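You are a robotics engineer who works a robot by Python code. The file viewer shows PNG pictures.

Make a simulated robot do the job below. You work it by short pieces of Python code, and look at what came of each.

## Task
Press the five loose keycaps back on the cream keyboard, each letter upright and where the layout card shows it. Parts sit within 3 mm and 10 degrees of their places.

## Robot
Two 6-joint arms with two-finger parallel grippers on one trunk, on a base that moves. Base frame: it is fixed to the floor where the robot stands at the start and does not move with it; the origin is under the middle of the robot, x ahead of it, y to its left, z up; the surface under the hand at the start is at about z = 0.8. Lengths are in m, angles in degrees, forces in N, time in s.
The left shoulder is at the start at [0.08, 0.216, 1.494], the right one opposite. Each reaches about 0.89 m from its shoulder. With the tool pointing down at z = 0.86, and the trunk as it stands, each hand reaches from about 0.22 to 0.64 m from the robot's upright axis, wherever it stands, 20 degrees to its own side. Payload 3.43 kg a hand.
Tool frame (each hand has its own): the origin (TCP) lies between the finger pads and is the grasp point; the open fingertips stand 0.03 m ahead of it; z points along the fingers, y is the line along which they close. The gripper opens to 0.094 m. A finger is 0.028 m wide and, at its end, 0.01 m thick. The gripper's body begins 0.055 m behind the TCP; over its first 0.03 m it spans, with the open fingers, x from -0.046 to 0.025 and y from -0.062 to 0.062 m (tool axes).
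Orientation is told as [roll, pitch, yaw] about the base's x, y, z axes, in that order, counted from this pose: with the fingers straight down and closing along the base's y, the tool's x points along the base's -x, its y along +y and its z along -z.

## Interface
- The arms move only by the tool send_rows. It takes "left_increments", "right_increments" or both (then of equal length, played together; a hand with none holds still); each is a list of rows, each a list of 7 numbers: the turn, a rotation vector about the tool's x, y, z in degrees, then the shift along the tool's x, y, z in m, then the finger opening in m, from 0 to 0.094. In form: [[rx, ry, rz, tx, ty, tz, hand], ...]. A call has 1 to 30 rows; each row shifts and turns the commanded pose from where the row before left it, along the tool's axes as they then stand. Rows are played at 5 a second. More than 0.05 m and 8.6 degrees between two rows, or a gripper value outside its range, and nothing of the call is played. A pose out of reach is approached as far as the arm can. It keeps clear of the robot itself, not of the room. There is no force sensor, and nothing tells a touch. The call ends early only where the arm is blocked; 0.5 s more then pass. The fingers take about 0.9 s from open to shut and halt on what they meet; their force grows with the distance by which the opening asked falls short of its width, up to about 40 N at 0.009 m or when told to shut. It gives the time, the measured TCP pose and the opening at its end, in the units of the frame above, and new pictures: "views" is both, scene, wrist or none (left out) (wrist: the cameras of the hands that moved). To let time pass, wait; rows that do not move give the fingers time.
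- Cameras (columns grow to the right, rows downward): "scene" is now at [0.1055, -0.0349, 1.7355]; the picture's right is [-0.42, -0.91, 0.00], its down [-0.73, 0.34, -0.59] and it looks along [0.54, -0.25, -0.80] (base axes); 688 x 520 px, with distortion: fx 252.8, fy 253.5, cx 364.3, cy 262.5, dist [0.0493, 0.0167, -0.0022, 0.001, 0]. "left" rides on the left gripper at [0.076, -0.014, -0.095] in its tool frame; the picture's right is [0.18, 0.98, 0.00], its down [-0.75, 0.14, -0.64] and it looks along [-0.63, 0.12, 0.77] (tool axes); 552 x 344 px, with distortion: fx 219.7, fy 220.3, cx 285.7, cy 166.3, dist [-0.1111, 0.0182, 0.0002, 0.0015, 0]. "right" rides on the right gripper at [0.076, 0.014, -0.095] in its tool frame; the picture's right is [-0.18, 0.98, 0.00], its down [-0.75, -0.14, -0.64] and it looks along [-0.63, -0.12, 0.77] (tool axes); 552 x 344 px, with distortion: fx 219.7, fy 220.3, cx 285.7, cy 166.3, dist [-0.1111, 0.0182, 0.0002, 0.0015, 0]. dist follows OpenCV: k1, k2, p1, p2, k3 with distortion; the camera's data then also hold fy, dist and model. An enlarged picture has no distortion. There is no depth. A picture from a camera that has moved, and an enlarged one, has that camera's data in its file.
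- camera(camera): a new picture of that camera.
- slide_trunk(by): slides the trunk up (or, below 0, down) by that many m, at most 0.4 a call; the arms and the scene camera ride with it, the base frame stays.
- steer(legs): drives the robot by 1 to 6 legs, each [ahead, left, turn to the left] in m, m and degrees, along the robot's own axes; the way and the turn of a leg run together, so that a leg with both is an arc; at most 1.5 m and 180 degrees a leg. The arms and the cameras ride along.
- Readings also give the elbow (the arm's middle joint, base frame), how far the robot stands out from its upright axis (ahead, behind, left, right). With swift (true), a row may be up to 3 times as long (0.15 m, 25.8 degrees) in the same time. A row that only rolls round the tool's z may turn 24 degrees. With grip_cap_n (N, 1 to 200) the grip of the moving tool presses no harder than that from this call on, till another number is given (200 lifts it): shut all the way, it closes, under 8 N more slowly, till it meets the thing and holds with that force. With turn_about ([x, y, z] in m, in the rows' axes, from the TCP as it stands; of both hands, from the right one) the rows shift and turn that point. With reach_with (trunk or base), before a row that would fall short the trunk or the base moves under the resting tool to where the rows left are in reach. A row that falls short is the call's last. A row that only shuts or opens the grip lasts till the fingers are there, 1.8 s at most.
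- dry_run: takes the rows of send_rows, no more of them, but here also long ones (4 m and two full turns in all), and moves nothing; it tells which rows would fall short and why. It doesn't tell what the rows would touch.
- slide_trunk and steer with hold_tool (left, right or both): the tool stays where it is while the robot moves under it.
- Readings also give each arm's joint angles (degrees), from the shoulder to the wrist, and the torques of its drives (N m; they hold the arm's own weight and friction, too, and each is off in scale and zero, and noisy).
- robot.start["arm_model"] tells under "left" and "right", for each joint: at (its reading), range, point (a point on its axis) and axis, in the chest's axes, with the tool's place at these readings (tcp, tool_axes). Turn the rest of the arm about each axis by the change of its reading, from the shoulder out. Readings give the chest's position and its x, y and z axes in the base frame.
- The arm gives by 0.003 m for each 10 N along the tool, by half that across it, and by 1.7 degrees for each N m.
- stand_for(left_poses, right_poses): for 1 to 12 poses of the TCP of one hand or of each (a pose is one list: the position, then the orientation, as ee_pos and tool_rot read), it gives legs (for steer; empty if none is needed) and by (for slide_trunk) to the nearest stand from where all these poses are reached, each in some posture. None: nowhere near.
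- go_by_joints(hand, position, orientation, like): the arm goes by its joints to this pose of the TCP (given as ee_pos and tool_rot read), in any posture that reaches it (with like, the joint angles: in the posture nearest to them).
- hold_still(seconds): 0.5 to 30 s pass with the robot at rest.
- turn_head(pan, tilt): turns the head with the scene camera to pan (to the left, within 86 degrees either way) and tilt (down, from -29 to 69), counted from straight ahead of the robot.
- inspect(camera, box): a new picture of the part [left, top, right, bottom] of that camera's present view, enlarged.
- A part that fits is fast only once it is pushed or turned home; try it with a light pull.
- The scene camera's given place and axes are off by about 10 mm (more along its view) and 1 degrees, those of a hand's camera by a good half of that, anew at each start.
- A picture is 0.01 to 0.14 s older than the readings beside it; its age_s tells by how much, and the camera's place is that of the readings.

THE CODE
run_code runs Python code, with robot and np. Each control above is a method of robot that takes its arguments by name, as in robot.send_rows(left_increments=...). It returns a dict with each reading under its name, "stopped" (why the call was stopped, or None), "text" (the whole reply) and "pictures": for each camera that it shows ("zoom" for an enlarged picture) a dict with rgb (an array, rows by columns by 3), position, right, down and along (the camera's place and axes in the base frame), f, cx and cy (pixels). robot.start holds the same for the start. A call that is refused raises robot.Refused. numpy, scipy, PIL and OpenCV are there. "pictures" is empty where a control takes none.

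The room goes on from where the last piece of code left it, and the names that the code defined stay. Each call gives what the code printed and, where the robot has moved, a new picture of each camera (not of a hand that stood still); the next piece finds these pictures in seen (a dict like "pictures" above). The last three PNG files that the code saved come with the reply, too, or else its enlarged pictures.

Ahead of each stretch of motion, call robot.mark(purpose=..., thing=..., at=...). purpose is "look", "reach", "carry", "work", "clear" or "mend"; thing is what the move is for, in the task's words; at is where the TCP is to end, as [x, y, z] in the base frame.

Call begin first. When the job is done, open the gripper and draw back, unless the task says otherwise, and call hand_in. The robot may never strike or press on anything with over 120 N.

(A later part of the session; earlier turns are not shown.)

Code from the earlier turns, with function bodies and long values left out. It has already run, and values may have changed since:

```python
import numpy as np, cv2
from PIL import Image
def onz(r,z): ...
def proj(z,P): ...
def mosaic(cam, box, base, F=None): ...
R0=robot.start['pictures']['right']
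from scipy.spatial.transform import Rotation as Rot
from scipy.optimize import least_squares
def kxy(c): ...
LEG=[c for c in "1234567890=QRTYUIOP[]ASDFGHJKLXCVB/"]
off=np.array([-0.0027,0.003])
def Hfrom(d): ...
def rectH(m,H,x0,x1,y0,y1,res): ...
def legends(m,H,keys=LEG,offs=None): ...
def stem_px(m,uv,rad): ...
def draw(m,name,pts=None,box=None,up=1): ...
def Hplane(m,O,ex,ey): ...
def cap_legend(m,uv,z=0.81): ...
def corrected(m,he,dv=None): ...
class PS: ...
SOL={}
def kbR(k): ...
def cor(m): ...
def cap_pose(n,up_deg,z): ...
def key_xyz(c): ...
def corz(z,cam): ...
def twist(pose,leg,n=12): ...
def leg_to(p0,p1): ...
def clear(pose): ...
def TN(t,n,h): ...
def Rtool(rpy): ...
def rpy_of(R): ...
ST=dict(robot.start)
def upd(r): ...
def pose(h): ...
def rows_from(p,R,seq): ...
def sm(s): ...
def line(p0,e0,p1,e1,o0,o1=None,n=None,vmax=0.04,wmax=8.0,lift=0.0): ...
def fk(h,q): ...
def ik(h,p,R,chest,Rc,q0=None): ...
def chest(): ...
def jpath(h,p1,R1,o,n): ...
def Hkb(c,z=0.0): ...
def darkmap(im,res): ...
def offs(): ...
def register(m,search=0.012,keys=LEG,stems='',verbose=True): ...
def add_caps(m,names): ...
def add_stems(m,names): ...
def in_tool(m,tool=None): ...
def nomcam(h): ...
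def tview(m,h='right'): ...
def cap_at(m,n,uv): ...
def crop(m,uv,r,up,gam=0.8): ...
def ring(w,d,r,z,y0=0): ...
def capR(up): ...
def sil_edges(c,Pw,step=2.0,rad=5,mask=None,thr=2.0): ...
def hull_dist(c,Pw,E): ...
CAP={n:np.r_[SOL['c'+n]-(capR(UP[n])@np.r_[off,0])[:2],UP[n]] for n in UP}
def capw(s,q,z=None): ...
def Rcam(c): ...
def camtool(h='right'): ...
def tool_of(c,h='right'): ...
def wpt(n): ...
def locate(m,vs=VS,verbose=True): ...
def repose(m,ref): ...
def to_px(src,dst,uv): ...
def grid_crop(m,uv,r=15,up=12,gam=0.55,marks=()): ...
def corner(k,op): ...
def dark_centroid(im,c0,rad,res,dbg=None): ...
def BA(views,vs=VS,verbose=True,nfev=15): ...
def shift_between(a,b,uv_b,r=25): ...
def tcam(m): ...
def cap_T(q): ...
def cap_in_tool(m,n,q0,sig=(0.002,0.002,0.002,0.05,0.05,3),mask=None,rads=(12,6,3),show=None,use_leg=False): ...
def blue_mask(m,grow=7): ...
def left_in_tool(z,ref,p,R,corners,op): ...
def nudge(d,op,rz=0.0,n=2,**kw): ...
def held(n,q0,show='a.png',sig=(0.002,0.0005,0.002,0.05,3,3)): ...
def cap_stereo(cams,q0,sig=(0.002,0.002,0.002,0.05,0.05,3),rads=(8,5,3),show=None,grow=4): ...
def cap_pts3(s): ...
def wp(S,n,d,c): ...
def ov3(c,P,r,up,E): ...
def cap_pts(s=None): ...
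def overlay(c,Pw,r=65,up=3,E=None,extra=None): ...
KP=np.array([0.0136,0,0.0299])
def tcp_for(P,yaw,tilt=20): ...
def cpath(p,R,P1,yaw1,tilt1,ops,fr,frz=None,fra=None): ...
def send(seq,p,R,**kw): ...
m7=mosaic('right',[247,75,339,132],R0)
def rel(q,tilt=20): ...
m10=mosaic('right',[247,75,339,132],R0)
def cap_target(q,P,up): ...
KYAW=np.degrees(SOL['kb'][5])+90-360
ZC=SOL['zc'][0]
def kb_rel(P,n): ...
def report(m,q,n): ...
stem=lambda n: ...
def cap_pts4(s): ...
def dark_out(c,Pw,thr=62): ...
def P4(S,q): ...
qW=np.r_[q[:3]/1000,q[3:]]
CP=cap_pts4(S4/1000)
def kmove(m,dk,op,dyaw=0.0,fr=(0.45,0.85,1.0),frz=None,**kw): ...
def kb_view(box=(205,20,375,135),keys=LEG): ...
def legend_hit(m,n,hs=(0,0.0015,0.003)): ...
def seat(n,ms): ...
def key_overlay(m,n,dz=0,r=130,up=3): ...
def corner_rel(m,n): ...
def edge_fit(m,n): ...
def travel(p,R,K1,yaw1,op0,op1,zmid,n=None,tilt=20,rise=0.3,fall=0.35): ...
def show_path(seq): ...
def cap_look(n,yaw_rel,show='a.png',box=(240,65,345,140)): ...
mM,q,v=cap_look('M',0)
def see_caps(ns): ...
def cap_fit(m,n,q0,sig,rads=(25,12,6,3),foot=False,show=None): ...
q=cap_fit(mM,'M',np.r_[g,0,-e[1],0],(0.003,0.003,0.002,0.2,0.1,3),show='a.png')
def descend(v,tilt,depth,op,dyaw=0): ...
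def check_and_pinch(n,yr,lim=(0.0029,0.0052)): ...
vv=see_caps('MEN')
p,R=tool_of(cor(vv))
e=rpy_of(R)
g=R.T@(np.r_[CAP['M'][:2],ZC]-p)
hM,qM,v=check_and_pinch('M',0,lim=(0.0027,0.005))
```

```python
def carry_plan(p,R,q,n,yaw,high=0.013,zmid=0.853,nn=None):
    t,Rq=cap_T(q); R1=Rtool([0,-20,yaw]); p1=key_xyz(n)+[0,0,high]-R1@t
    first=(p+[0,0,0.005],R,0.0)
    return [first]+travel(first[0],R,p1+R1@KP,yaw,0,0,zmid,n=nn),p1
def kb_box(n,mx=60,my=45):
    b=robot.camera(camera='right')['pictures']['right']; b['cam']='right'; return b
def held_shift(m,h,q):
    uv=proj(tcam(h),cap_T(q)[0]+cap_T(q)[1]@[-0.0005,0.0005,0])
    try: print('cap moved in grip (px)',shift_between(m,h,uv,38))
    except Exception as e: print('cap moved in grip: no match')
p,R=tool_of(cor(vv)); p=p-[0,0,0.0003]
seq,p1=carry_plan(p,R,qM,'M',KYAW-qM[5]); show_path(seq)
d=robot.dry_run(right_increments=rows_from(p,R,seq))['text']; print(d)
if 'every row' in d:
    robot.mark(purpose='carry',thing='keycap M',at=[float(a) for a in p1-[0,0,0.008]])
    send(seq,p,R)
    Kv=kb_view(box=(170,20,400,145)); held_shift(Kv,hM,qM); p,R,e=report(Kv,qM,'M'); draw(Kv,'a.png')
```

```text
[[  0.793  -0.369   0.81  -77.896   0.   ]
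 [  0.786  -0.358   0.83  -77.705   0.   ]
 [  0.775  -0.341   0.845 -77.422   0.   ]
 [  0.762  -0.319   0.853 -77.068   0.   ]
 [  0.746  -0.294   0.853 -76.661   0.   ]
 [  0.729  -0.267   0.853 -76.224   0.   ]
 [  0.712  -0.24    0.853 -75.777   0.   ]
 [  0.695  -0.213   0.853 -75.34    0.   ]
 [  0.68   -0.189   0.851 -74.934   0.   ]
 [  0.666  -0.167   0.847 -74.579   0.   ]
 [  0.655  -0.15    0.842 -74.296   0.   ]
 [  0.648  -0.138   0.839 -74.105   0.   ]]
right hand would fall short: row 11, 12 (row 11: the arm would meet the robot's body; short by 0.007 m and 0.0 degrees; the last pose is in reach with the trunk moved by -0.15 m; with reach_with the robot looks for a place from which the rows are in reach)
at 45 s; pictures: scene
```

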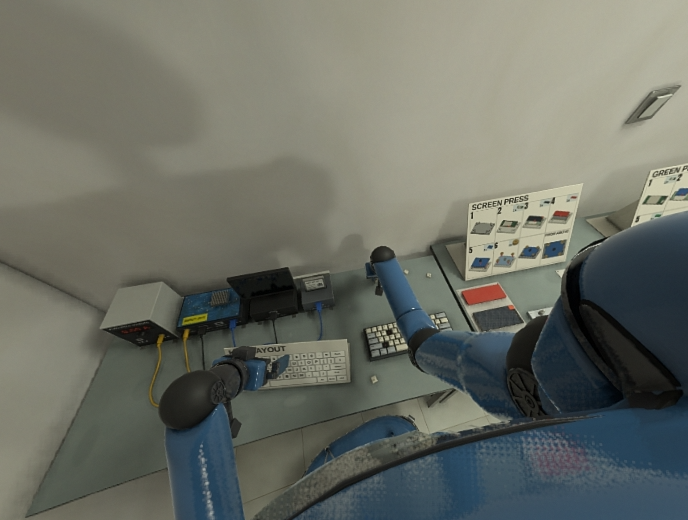

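```python
def try_pose(P,Rr,turn=0,back=0,drop=0):
    ax=np.array([*ST['robot x, y, heading'][:2],0]); h=np.radians(ST['robot x, y, heading'][2]); T=Rot.from_euler('z',-turn,degrees=True).as_matrix()
    P2=T@(np.array(P)-ax+back*np.array([np.cos(h),np.sin(h),0]))+ax+[0,0,drop]; R2=T@Rr
    p,R=pose('right'); seq=[(p+[0,0,0.04],R,0.0)]; e0=rpy_of(R); e1=rpy_of(R2)
    if e1[2]>120: e1[2]-=360
    seq+=[(p+[0,0,0.04]+(P2-p-[0,0,0.04])*s,Rtool(e0+(e1-e0)*s),0.0) for s in (0.25,0.5,0.75,1)]
    t=robot.dry_run(right_increments=rows_from(p,R,seq))['text']
    return 'ok' if 'every row' in t else t[27:110]
todo={'Mkey':tcp_for(key_xyz('M')+[0,0,-0.008],-74),'Mhov':tcp_for(key_xyz('M')+[0,0,0.025],-74),'Nkey':tcp_for(key_xyz('N')+[0,0,-0.008],-164),'Nhov':tcp_for(key_xyz('N')+[0,0,0.025],-164),
 'Zkey':tcp_for(key_xyz('Z')+[0,0,-0.008],-74),'Zpick':tcp_for(np.r_[CAP['Z'][:2],0.805],29),'Ekey':tcp_for(key_xyz('E')+[0,0,0.025],16),'Epick':tcp_for(np.r_[CAP['E'][:2],0.805],-119),'Npick':tcp_for(np.r_[CAP['N'][:2],0.805],-13)}
for kw in (dict(),dict(drop=0.04),dict(turn=-6),dict(turn=-10),dict(back=0.03)):
    print(kw,{k:try_pose(*v,**kw) for k,v in todo.items()})
```

```text
{} {'Mkey': ": row 5 (row 5: the arm would meet the robot's body; short by 0.02 m and 0.0 degree", 'Mhov': ": row 5 (row 5: the arm would meet the robot's body; short by 0.02 m and 0.0 degree", 'Nkey': 'ok', 'Nhov': 'ok', 'Zkey': 'ok', 'Zpick': 'ok', 'Ekey': 'ok', 'Epick': 'ok', 'Npick': 'ok'}
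{'drop': 0.04} {'Mkey': ": row 5 (row 5: the arm would meet the robot's body; short by 0.02 m and 0.0 degree", 'Mhov': ": row 5 (row 5: the arm would meet the robot's body; short by 0.017 m and 0.0 degre", 'Nkey': 'ok', 'Nhov': 'ok', 'Zkey': 'ok', 'Zpick': 'ok', 'Ekey': 'ok', 'Epick': 'ok', 'Npick': 'ok'}
{'turn': -6} {'Mkey': 'ok', 'Mhov': 'ok', 'Nkey': 'ok', 'Nhov': 'ok', 'Zkey': 'ok', 'Zpick': 'ok', 'Ekey': 'ok', 'Epick': 'ok', 'Npick': 'ok'}
{'turn': -10} {'Mkey': 'ok', 'Mhov': 'ok', 'Nkey': 'ok', 'Nhov': 'ok', 'Zkey': 'ok', 'Zpick': 'ok', 'Ekey': 'ok', 'Epick': 'ok', 'Npick': 'ok'}
{'back': 0.03} {'Mkey': 'ok', 'Mhov': 'ok', 'Nkey': 'ok', 'Nhov': 'ok', 'Zkey': 'ok', 'Zpick': 'ok', 'Ekey': 'ok', 'Epick': 'ok', 'Npick': 'ok'}
at 45 s; pictures: scene
```

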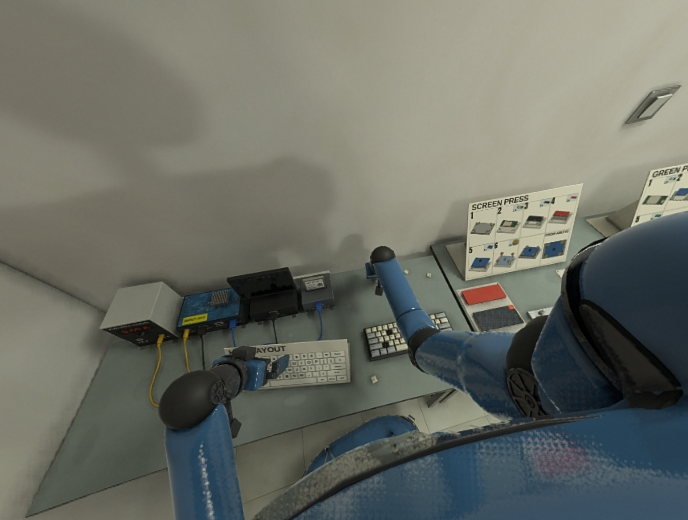

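```python
robot.mark(purpose='carry',thing='keycap M',at=[float(a) for a in p1-[0,0,0.008]])
K0=p+R@KP
seq=[(p+[0,0,0.005],R,0.0)]+cpath(p+[0,0,0.005],R,[0.775,-0.305,0.853],-68,20,[0.0]*4,[0.15,0.5,0.85,1],[0.35,0.75,0.95,1],[0.15,0.5,0.85,1])
send(seq,p,R)
r=upd(robot.steer(legs=[[0,0,-7]])); print(r['stopped'],ST['robot x, y, heading'],ST['right_ee_pos'],ST['right_tool_rot'],ST['right_opening'])
m=mosaic('right',[247,75,339,132],R0); held_shift(m,hM,qM)
p,R=pose('right'); pb,Rb=tool_of(cor(m)); p=(p+pb)/2
seq=travel(p,R,p1+Rtool([0,-20,KYAW-qM[5]])@KP,KYAW-qM[5],0,0,0.853); show_path(seq)
d=robot.dry_run(right_increments=rows_from(p,R,seq))['text']; print(d)
if 'every row' in d and ST['right_opening']>0.013:
    send(seq,p,R)
    Kv=kb_view(box=(170,20,400,145)); held_shift(Kv,hM,qM); p,R,e=report(Kv,qM,'M'); draw(Kv,'a.png')
```

```text
t 46.3 [0.7781, -0.3063, 0.885] [0.2, -20.1, -68.3] 0.0156 [0.0, 13.62, 0.14, 6.53, 0.01, 0.26, -0.09] None
None [0.7677, 0.3032, -67.7] [0.7007, -0.3041, 0.8842] [0.2, -20.1, -74.9] 0.0156
cap moved in grip (px) (array([-0.45, -1.57], dtype=float32), 0.936)
[[  0.695  -0.287   0.853 -74.828   0.   ]
 [  0.688  -0.264   0.853 -74.715   0.   ]
 [  0.678  -0.235   0.853 -74.576   0.   ]
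 [  0.669  -0.205   0.853 -74.429   0.   ]
 [  0.66   -0.176   0.852 -74.291   0.   ]
 [  0.652  -0.153   0.844 -74.177   0.   ]
 [  0.648  -0.138   0.839 -74.105   0.   ]]
every row is in reach
t 49.0 [0.6509, -0.1415, 0.8741] [0.1, -20.1, -74.4] 0.0156 [-0.43, 3.33, 0.0, 6.65, 0.01, 0.35, -0.09] None
right dv [ 0.01 -0.02 -0.07  0.07  0.77  0.06] rms 0.16 n 9
cap moved in grip (px) (array([-0.34, -0.46], dtype=float32), 0.948)
cap top vs home (right,up,high) mm [-0.59  1.85 15.59] foot [-0.59  1.93] angles [ 0.5 -0.  -0.2] | low corner above keys 11.62 tool [  0.03 -20.11 -74.35]
at 49 s; pictures: scene, right, left, a.png
```

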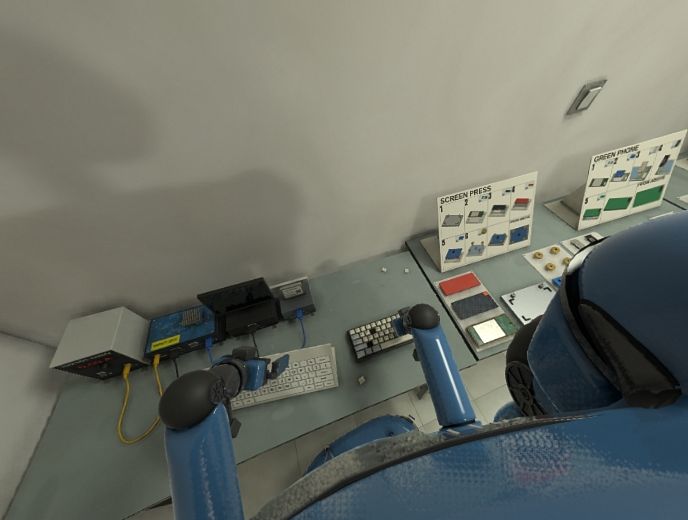

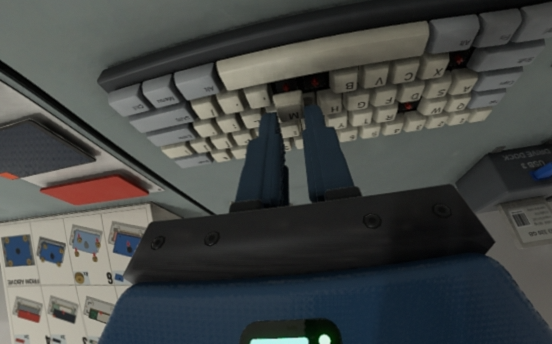

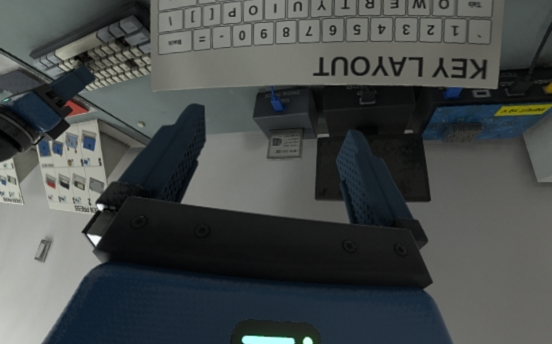

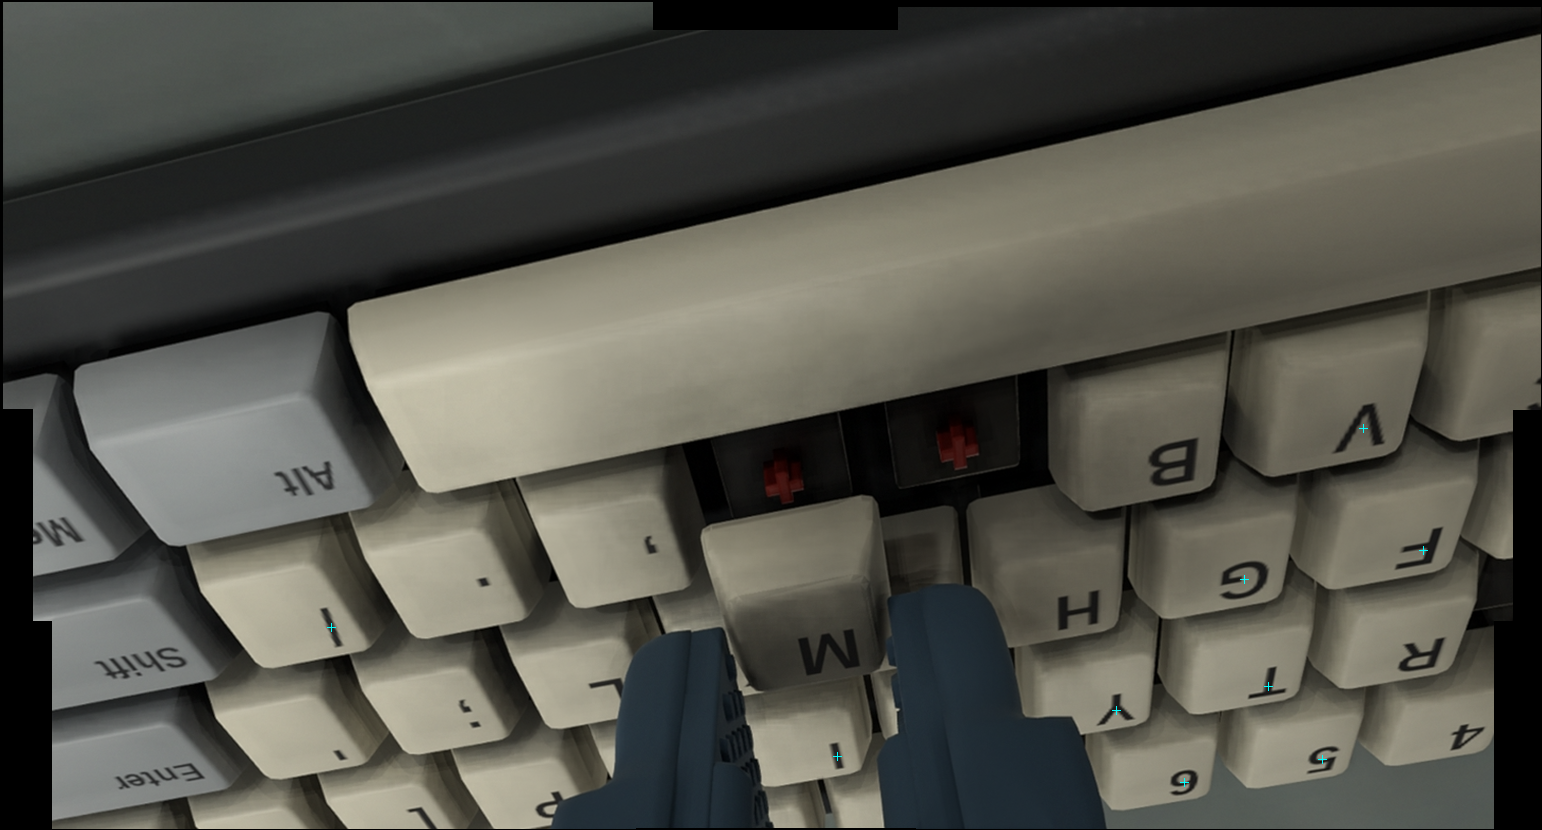

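```python
def kb_view(box=(170,20,400,145),keys=LEG,stems=''):
    m=mosaic('right',list(box),R0); register(m,0.005,keys,verbose=False); locate(m,vs=(np.radians(0.1),0.0015),verbose=False)
    o=legends(m,Hkb(cor(m)),keys,offs()); c=cor(m)
    m['obs']={k:v for k,v in o.items() if np.linalg.norm(proj(c,wpt(k))-v)<2.5}
    if stems: add_stems(m,stems)
    locate(m,vs=(np.radians(0.1),0.0015)); return m
add_stems(Kv,'NM'); print()
BIAS=np.array([-0.00014,0.00005])
kmove(Kv,[0.0005,-0.0017,-0.0102],0.0,dyaw=0.2,fr=(0.6,1,1,1),frz=(0.25,0.6,0.87,1))
Kv=kb_view(stems='N'); held_shift(Kv,hM,qM); p,R,e=report(Kv,qM,'M'); draw(Kv,'a.png')
```

```text
stem N [-0.4  0.5]; stem M [-4.5 -1.5]; 
t 50.2 [0.6506, -0.1386, 0.8635] [0.1, -20.1, -73.9] 0.0156 [-0.44, 2.21, 0.17, 6.55, 0.02, 0.39, -0.1] None
stem N [ 0.4 -1.6]; right dv [ 0.03 -0.   -0.01  0.1   0.15  0.77] rms 0.46 n 6
cap moved in grip (px) (array([-0.4 , -0.58], dtype=float32), 0.982)
cap top vs home (right,up,high) mm [-0.75 -1.54  4.21] foot [-0.75 -1.47] angles [0.5 0.  0.3] | low corner above keys 0.23 tool [  0.08 -20.06 -73.83]
at 50 s; pictures: scene, right, a.png
```

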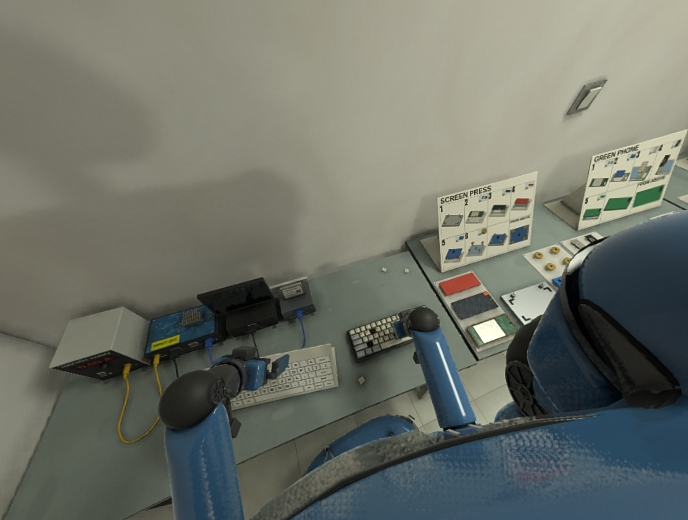

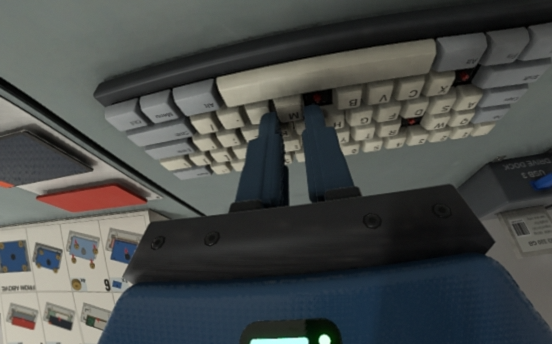

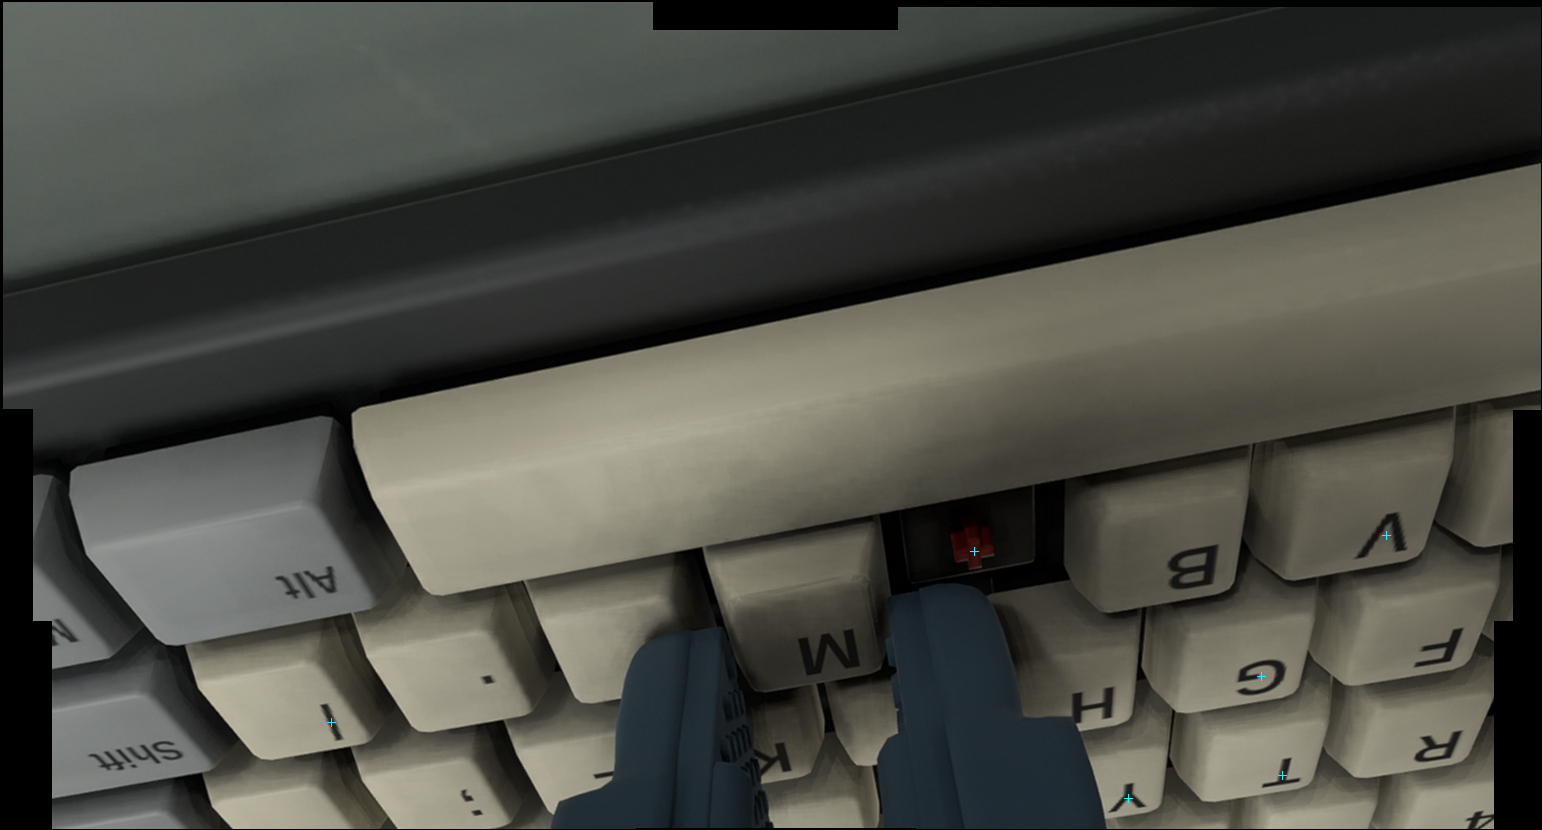

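```python
kmove(Kv,[0.0005,0.0012,0.0003],0.0,fr=(0.5,1))
Kv=kb_view(stems='N'); held_shift(Kv,hM,qM); p,R,e=report(Kv,qM,'M')
c=cor(Kv); Hk=Hkb(c)
for k in 'BH':
    pp=kxy(k)+SOL['o'+k]; im=rectH(Kv,Hk,pp[0]-.0055,pp[0]+.0055+1e-9,pp[1]-.0055,pp[1]+.0055+1e-9,0.0001); Image.fromarray(np.hstack([im,(darkmap(im,0.0001)*400).clip(0,255).astype(np.uint8)[...,None].repeat(3,2)])).resize((880,440)).save(k+'.png')
```

```text
t 50.9 [0.6486, -0.1403, 0.8624] [0.1, -19.9, -73.8] 0.0156 [0.04, 3.22, 0.12, 7.0, 0.13, 0.28, -0.14] None
stem N [-1.3 -0.4]; right dv [ 0.01  0.06 -0.04  0.7  -0.62  0.17] rms 0.32 n 8
cap moved in grip (px) (array([-0.36, -0.4 ], dtype=float32), 0.963)
cap top vs home (right,up,high) mm [ 0.66 -0.33  4.57] foot [ 0.66 -0.26] angles [0.5 0.  0.2] | low corner above keys 0.60 tool [  0.08 -20.04 -73.9 ]
at 51 s; pictures: scene, B.png, H.png
```

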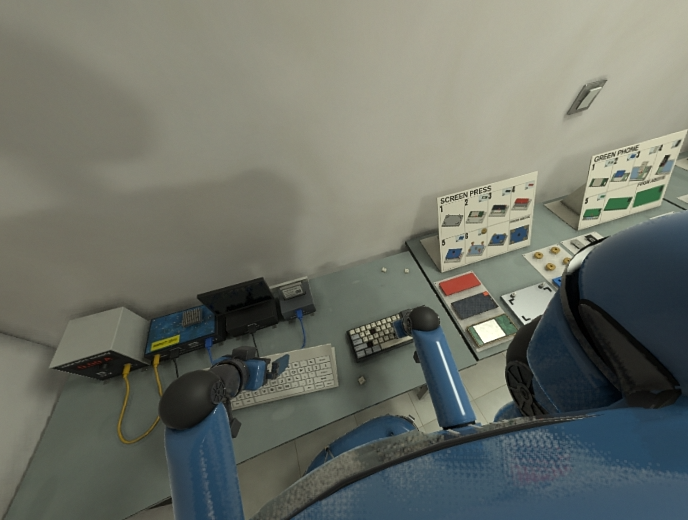

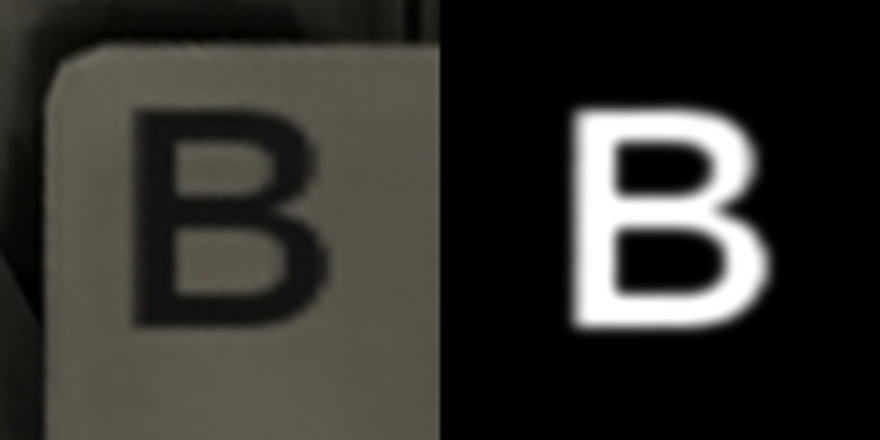

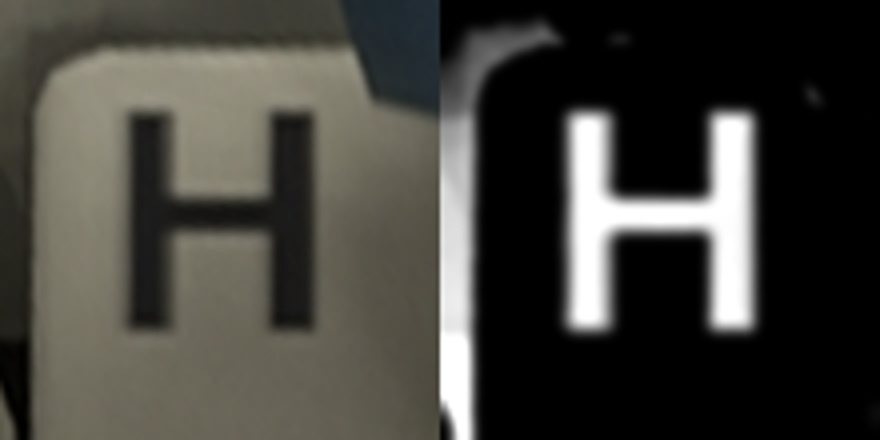

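```python
def legends(m,H,keys=LEG,offs=None):
    out={};res=0.0001;r=0.0055
    for c in keys:
        p=kxy(c)+(offs[c] if offs and c in offs else off)
        w=H@np.r_[p,1]
        if w[2]<=0 or not(0<w[0]/w[2]<m['rgb'].shape[1] and 0<w[1]/w[2]<m['rgb'].shape[0]): continue
        im=rectH(m,H,p[0]-r,p[0]+r+1e-9,p[1]-r,p[1]+r+1e-9,res)
        if (im[18:-18,22:-22].sum(2)==0).mean()>0.01: continue
        q=dark_centroid(im,np.array([r/res,r/res]),0.0022,res)
        if q is None: continue
        v=H@np.array([p[0]-r+q[0]*res,p[1]+r-q[1]*res,1]); out[c]=v[:2]/v[2]
    return out
def release(m,n):
    p,R=tool_of(cor(m)); up=R.T@[0,0,1.0]
    robot.mark(purpose='clear',thing='keycap '+n,at=[float(a) for a in p+[0,0,0.008]])
    rows=[[0,0,0,0,0,0,0.020]]+[[0,0,0,*[float(a) for a in up*0.004],0.020]]*2
    r=upd(robot.send_rows(right_increments=rows,views='none')); print(ST['clock'],ST['right_ee_pos'],ST['right_opening'])
    v=kb_view(); seat(n,[v]); 
    try: edge_fit(v,n)
    except Exception as ex: print('no edge fit')
    Image.fromarray(key_overlay(v,n,0,170,3)).save('a.png'); return v
Kv=release(Kv,'M')
```

```text
52.7 [0.648, -0.1399, 0.8723] 0.0216
right dv [ 0.02 -0.02 -0.05  0.82 -0.64  0.24] rms 0.16 n 12
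M if centred: off (right,up,high) [-0.41  0.03  0.25]  if level: [-0.39  0.26]
M outline offset [-0.23 -0.06 -0.08] 105
at 53 s; pictures: scene, right, a.png
```

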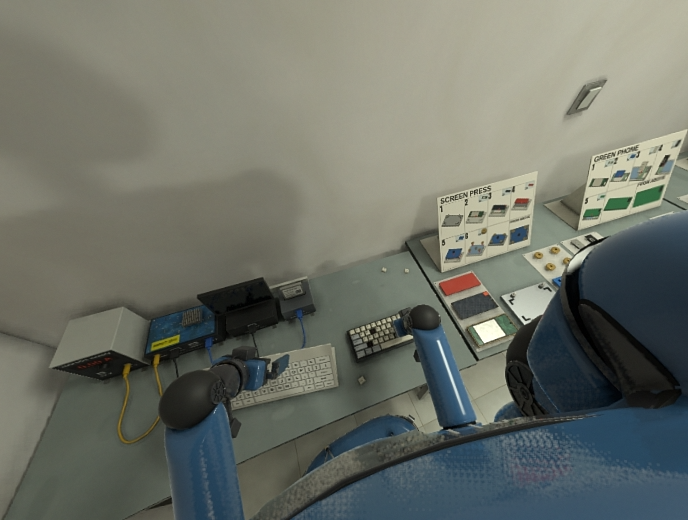

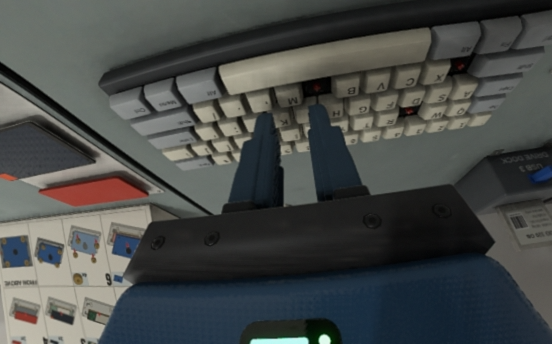

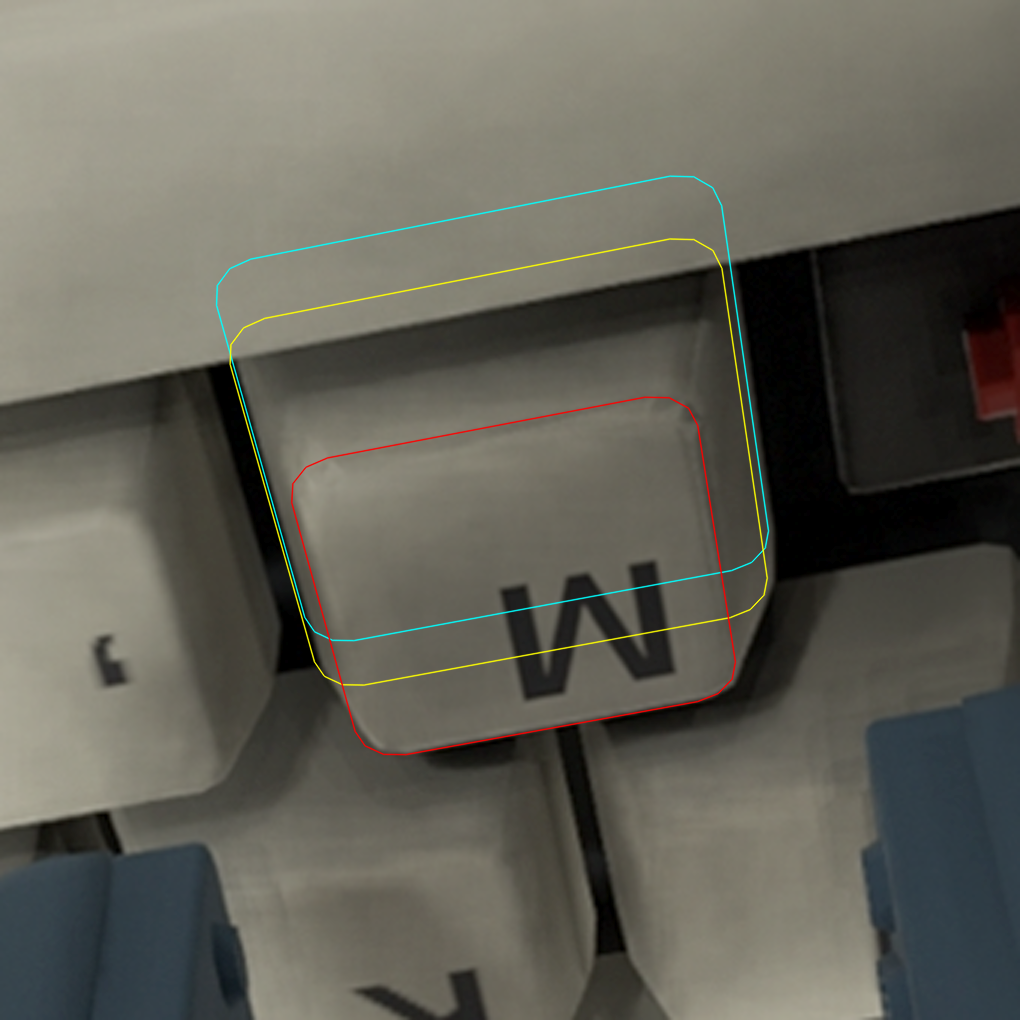

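```python
def press(m,n,over=0.008):
    e=corner_rel(m,n); p,R=tool_of(cor(m)); tgt=np.array([0,0,-over]); h=e[2]; tot=h+over
    robot.mark(purpose='work',thing='keycap '+n,at=[float(a) for a in p+kbR(SOL['kb'])@(-e)])
    zs=np.array([0.05*h,0.15*h,0.45*h,0.85*h,h+0.3*over,h+0.65*over,tot,tot])/tot
    kmove(m,tgt-e,[0.0]*8,fr=(0.4,0.8,1,1,1,1,1,1),frz=tuple(zs),grip_cap_n=200)
    pc=p+kbR(SOL['kb'])@(tgt-e)      # where the hand is told to be
    v=kb_view(); corner_rel(v,n); Image.fromarray(key_overlay(v,n,0,170,3)).save('a.png')
    try: edge_fit(v,n)
    except Exception as ex: print('no edge fit')
    return v,pc,R
Kv,pc,Rc_=press(Kv,'M')
```

```text
low corner vs key centre [ 0.26 -0.12  9.4 ]
t 54.7 [0.6494, -0.1397, 0.8618] [-0.1, -20.5, -73.7] 0.0 [-0.32, -2.04, 0.18, 0.79, 0.19, -0.39, -0.11] None
right dv [ 0.02  0.01 -0.03 -0.16 -0.35  0.41] rms 0.27 n 10
low corner vs key centre [ 0.01 -0.56 -0.48]
M outline offset [-0.18  0.   -0.5 ] 18
at 55 s; pictures: scene, right, a.png
```

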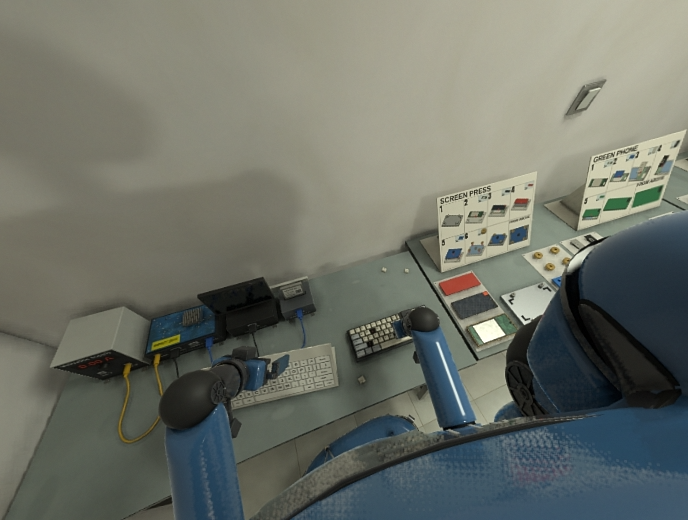

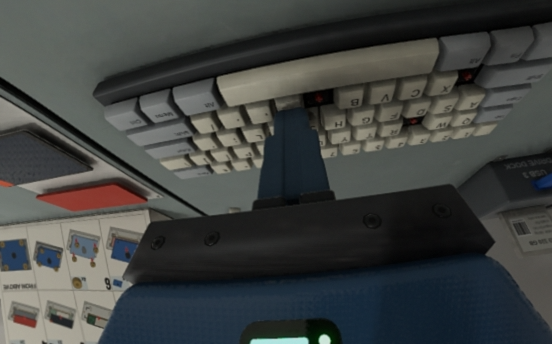

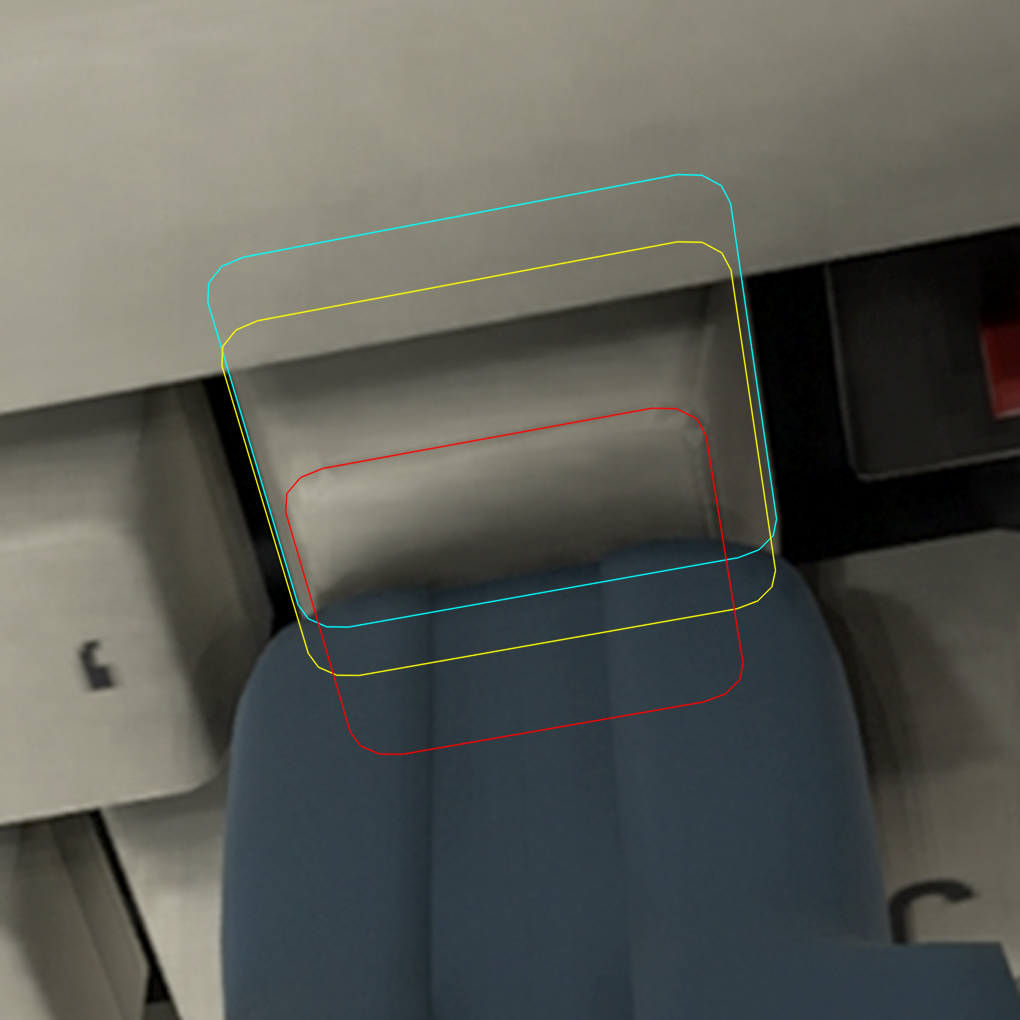

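```python
def reach_plan(pc,R,n,yaw,lift=(0.008,0.017),zmid=0.853,nn=None):
    seq=[(pc+[0,0,z],R,0.0) for z in lift]; K1=np.r_[CAP[n][:2],ZC]; R1=Rtool([0,-20,yaw])
    seq+=travel(seq[-1][0],R,K1+[0,0,0.008],yaw,0.0,0.026,zmid,n=nn)
    seq+=[(K1+[0,0,z]-R1@KP,R1,0.026) for z in (0.004,0.002)]
    return seq
yE=CAP['E'][2]-270
seq=reach_plan(pc,Rc_,'E',yE); show_path(seq)
d=robot.dry_run(right_increments=rows_from(pc,Rc_,seq))['text']; print(d)
if 'every row' in d:
    robot.mark(purpose='reach',thing='keycap E',at=[float(a) for a in tcp_for(np.r_[CAP['E'][:2],ZC-0.0037],yE)[0]])
    send(seq,pc,Rc_)
    def hover_look(n,yr):
        m=mosaic('right',[240,68,345,135],R0); p,R=tool_of(cor(m)); e=rpy_of(R); g=R.T@(np.r_[CAP[n][:2],ZC]-p); print('by readings:',end=' '); rel(g,-e[1])
        q=cap_fit(m,n,np.r_[g,0,-e[1],yr],(0.003,0.003,0.002,0.2,0.1,3),show='a.png'); return m,q,rel(q,-e[1])
    m,q,v=hover_look('E',-90)
```

```text
[[   0.648   -0.138    0.83   -73.904    0.   ]
 [   0.648   -0.138    0.839  -73.904    0.   ]
 [   0.649   -0.152    0.846  -76.178    0.005]
 [   0.651   -0.173    0.85   -79.551    0.009]
 [   0.654   -0.199    0.853  -83.78     0.014]
 [   0.657   -0.229    0.853  -88.62     0.019]
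 [   0.661   -0.261    0.853  -93.826    0.024]
 [   0.664   -0.294    0.853  -99.154    0.026]
 [   0.667   -0.326    0.853 -104.36     0.026]
 [   0.671   -0.356    0.849 -109.2      0.026]
 [   0.673   -0.382    0.836 -113.429    0.026]
 [   0.675   -0.403    0.824 -116.803    0.026]
 [   0.677   -0.417    0.818 -119.076    0.026]
 [   0.677   -0.417    0.814 -119.076    0.026]
 [   0.677   -0.417    0.812 -119.076    0.026]]
every row is in reach
t 58.0 [0.6777, -0.4179, 0.8426] [-0.4, -19.9, -118.7] 0.0257 [0.17, 20.38, 0.12, 6.8, -0.24, 0.25, -0.21] None
by readings: cap top from low corner: ahead 1.97 left 0.50 up 2.03
cap E in tool mm [12.49  0.64 30.96] deg [ -0.03  19.8  -91.  ] rms 0.25 n 198
cap top from low corner: ahead 1.40 left 0.64 up -0.62
at 58 s; pictures: scene, right, a.png
```

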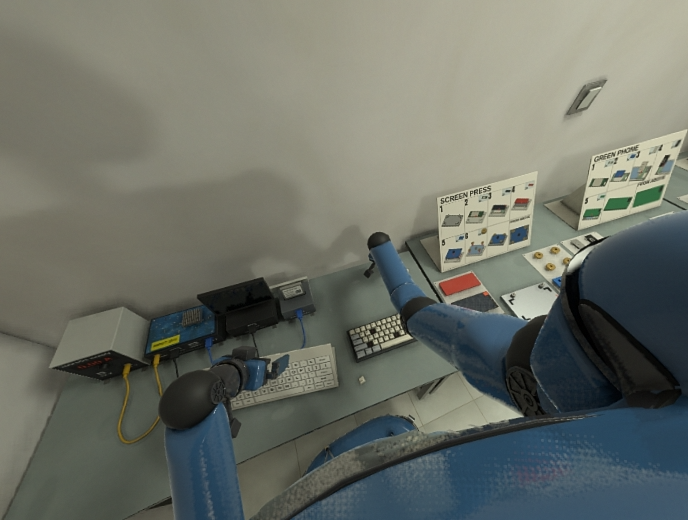

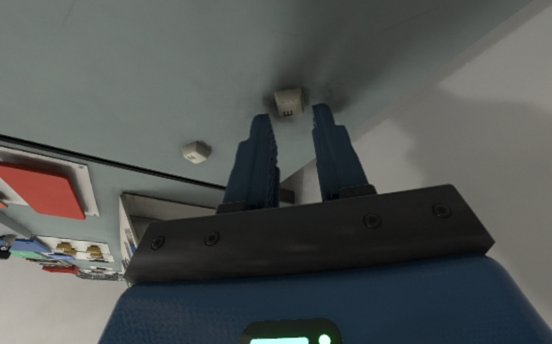

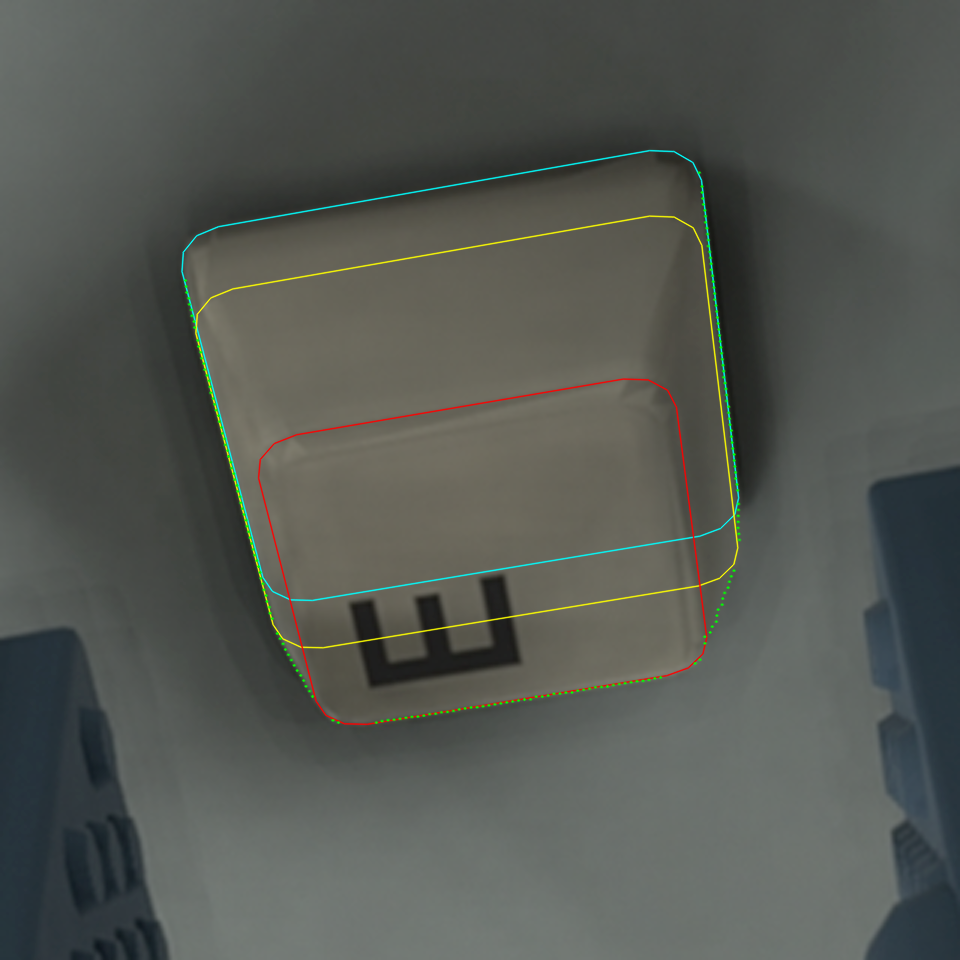

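```python
descend([0.0012,0.0005,-0.0004],19.8,0.0035,0.026,dyaw=-0.8)
hE,qE,v=check_and_pinch('E',-90,lim=(0.0026,0.0047))
```

```text
t 59.6 [0.6769, -0.4197, 0.8369] [-0.3, -20.0, -119.8] 0.0257 None
cap E in tool mm [12.81  0.68 26.67] deg [ -0.04  20.   -90.01] rms 0.26 n 204
cap top from low corner: ahead -0.36 left 0.68 up 3.31
closed 61.6 [0.6772, -0.4198, 0.8374] 0.0152
cap E in tool mm [12.64  0.03 26.35] deg [ -0.11  19.99 -90.13] rms 0.27 n 174
cap top from low corner: ahead -0.32 left 0.03 up 3.66
at 62 s; pictures: scene, right, a.png
```

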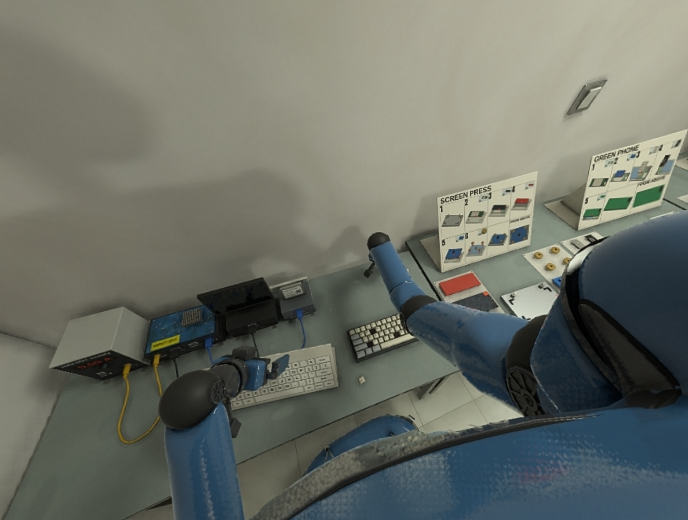

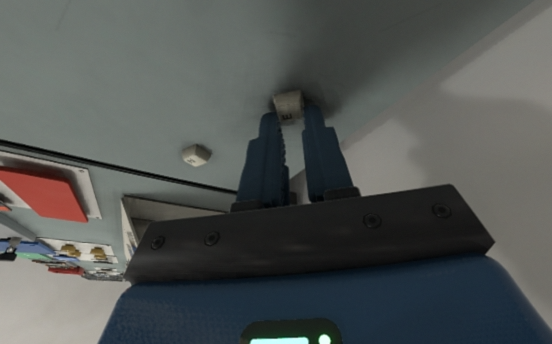

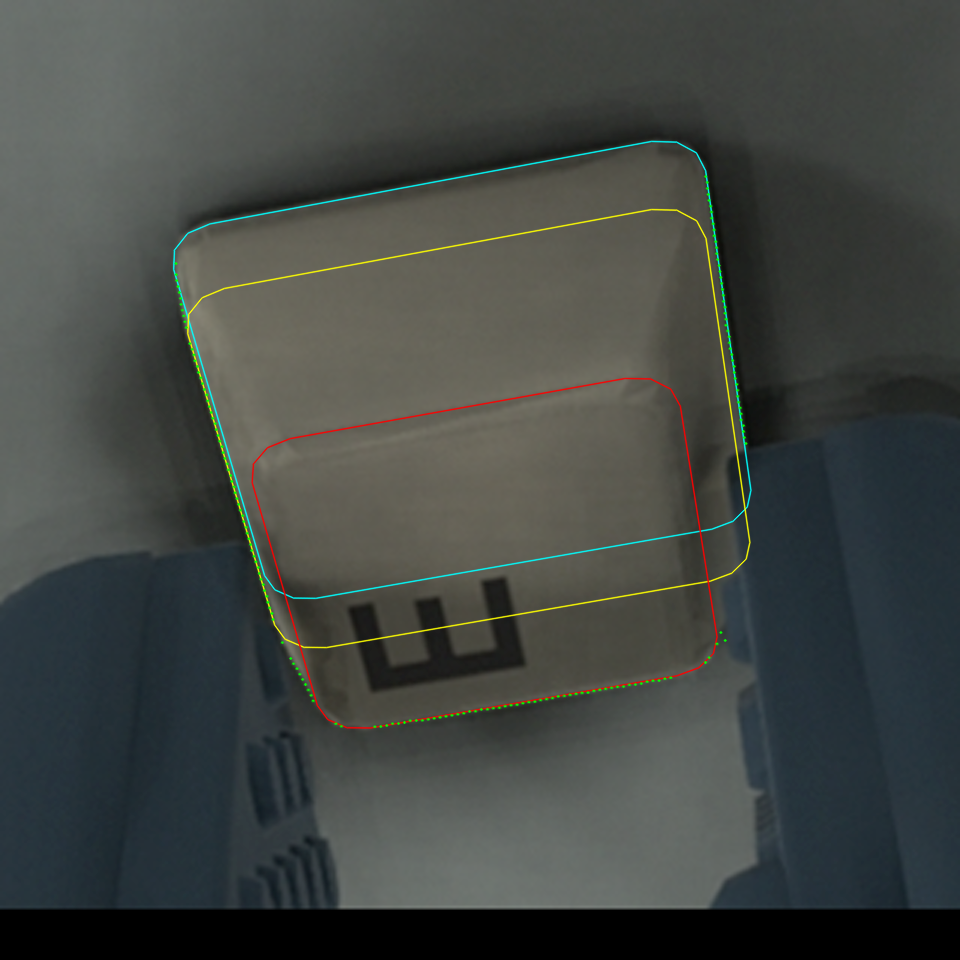

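```python
def carry_plan(p,R,q,n,yaw,zmid=0.856,nn=None):
    t,Rq=cap_T(q); R1=Rtool([0,-20,yaw]); p1=key_xyz(n)-R1@t
    first=(p+[0,0,0.005],R,0.0)
    seq=[first]+travel(first[0],R,p1+R1@KP+[0,0,0.018],yaw,0,0,zmid,n=nn,rise=0.22)
    return seq+[(p1+[0,0,z],R1,0.0) for z in (0.014,0.012)],p1
def pose_by_cap(n,q):
    p,R=pose('right'); pv=np.r_[CAP[n][:2],ZC]-R@np.array(q[:3]); return (p+pv)/2,R
p,R=pose_by_cap('E',qE)
seq,p1=carry_plan(p,R,qE,'E',KYAW-qE[5]); show_path(seq)
d=robot.dry_run(right_increments=rows_from(p,R,seq))['text']; print(d)
if 'every row' in d:
    robot.mark(purpose='carry',thing='keycap E',at=[float(a) for a in p1+[0,0,0.0045]])
    send(seq,p,R)
    Kv=kb_view(box=(190,10,390,140)); held_shift(Kv,hE,qE); p,R,e=report(Kv,qE,'E'); draw(Kv,'a.png')
```

```text
[[   0.678   -0.417    0.81  -119.7      0.   ]
 [   0.679   -0.412    0.825 -116.738    0.   ]
 [   0.681   -0.404    0.838 -112.857    0.   ]
 [   0.683   -0.395    0.848 -108.148    0.   ]
 [   0.686   -0.384    0.854 -102.704    0.   ]
 [   0.689   -0.372    0.856  -96.617    0.   ]
 [   0.692   -0.359    0.856  -89.978    0.   ]
 [   0.696   -0.345    0.856  -82.879    0.   ]
 [   0.7     -0.33     0.856  -75.413    0.   ]
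 [   0.704   -0.315    0.856  -67.671    0.   ]
 [   0.707   -0.299    0.856  -59.745    0.   ]
 [   0.711   -0.283    0.856  -51.727    0.   ]
 [   0.716   -0.268    0.856  -43.709    0.   ]
 [   0.719   -0.252    0.856  -35.783    0.   ]
 [   0.723   -0.237    0.856  -28.041    0.   ]
 [   0.727   -0.222    0.856  -20.574    0.   ]
 [   0.731   -0.208    0.855  -13.476    0.   ]
 [   0.734   -0.195    0.853   -6.837    0.   ]
 [   0.737   -0.183    0.851   -0.749    0.   ]
 [   0.74    -0.172    0.848    4.695    0.   ]
 [   0.742   -0.163    0.847    9.403    0.   ]
 [   0.744   -0.155    0.845   13.285    0.   ]
 [   0.745   -0.149    0.845   16.247    0.   ]
 [   0.745   -0.149    0.841   16.247    0.   ]
 [   0.745   -0.149    0.839   16.247    0.   ]]
every row is in reach
t 66.9 [0.748, -0.148, 0.8705] [-0.2, -19.9, 16.3] 0.0151 [0.33, 8.98, 0.04, 6.62, 0.55, 0.04, -0.14] None
right dv [ 0.05  0.05  0.01  0.56 -1.74  0.16] rms 0.39 n 12
cap moved in grip (px) (array([-0.2 , -0.27], dtype=float32), 0.975)
cap top vs home (right,up,high) mm [ 0.78 -0.76 11.8 ] foot [ 0.8  -0.74] angles [ 0.1 -0.1  0. ] | low corner above keys 8.14 tool [ -0.22 -19.86  16.33]
at 67 s; pictures: scene, right, a.png
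```

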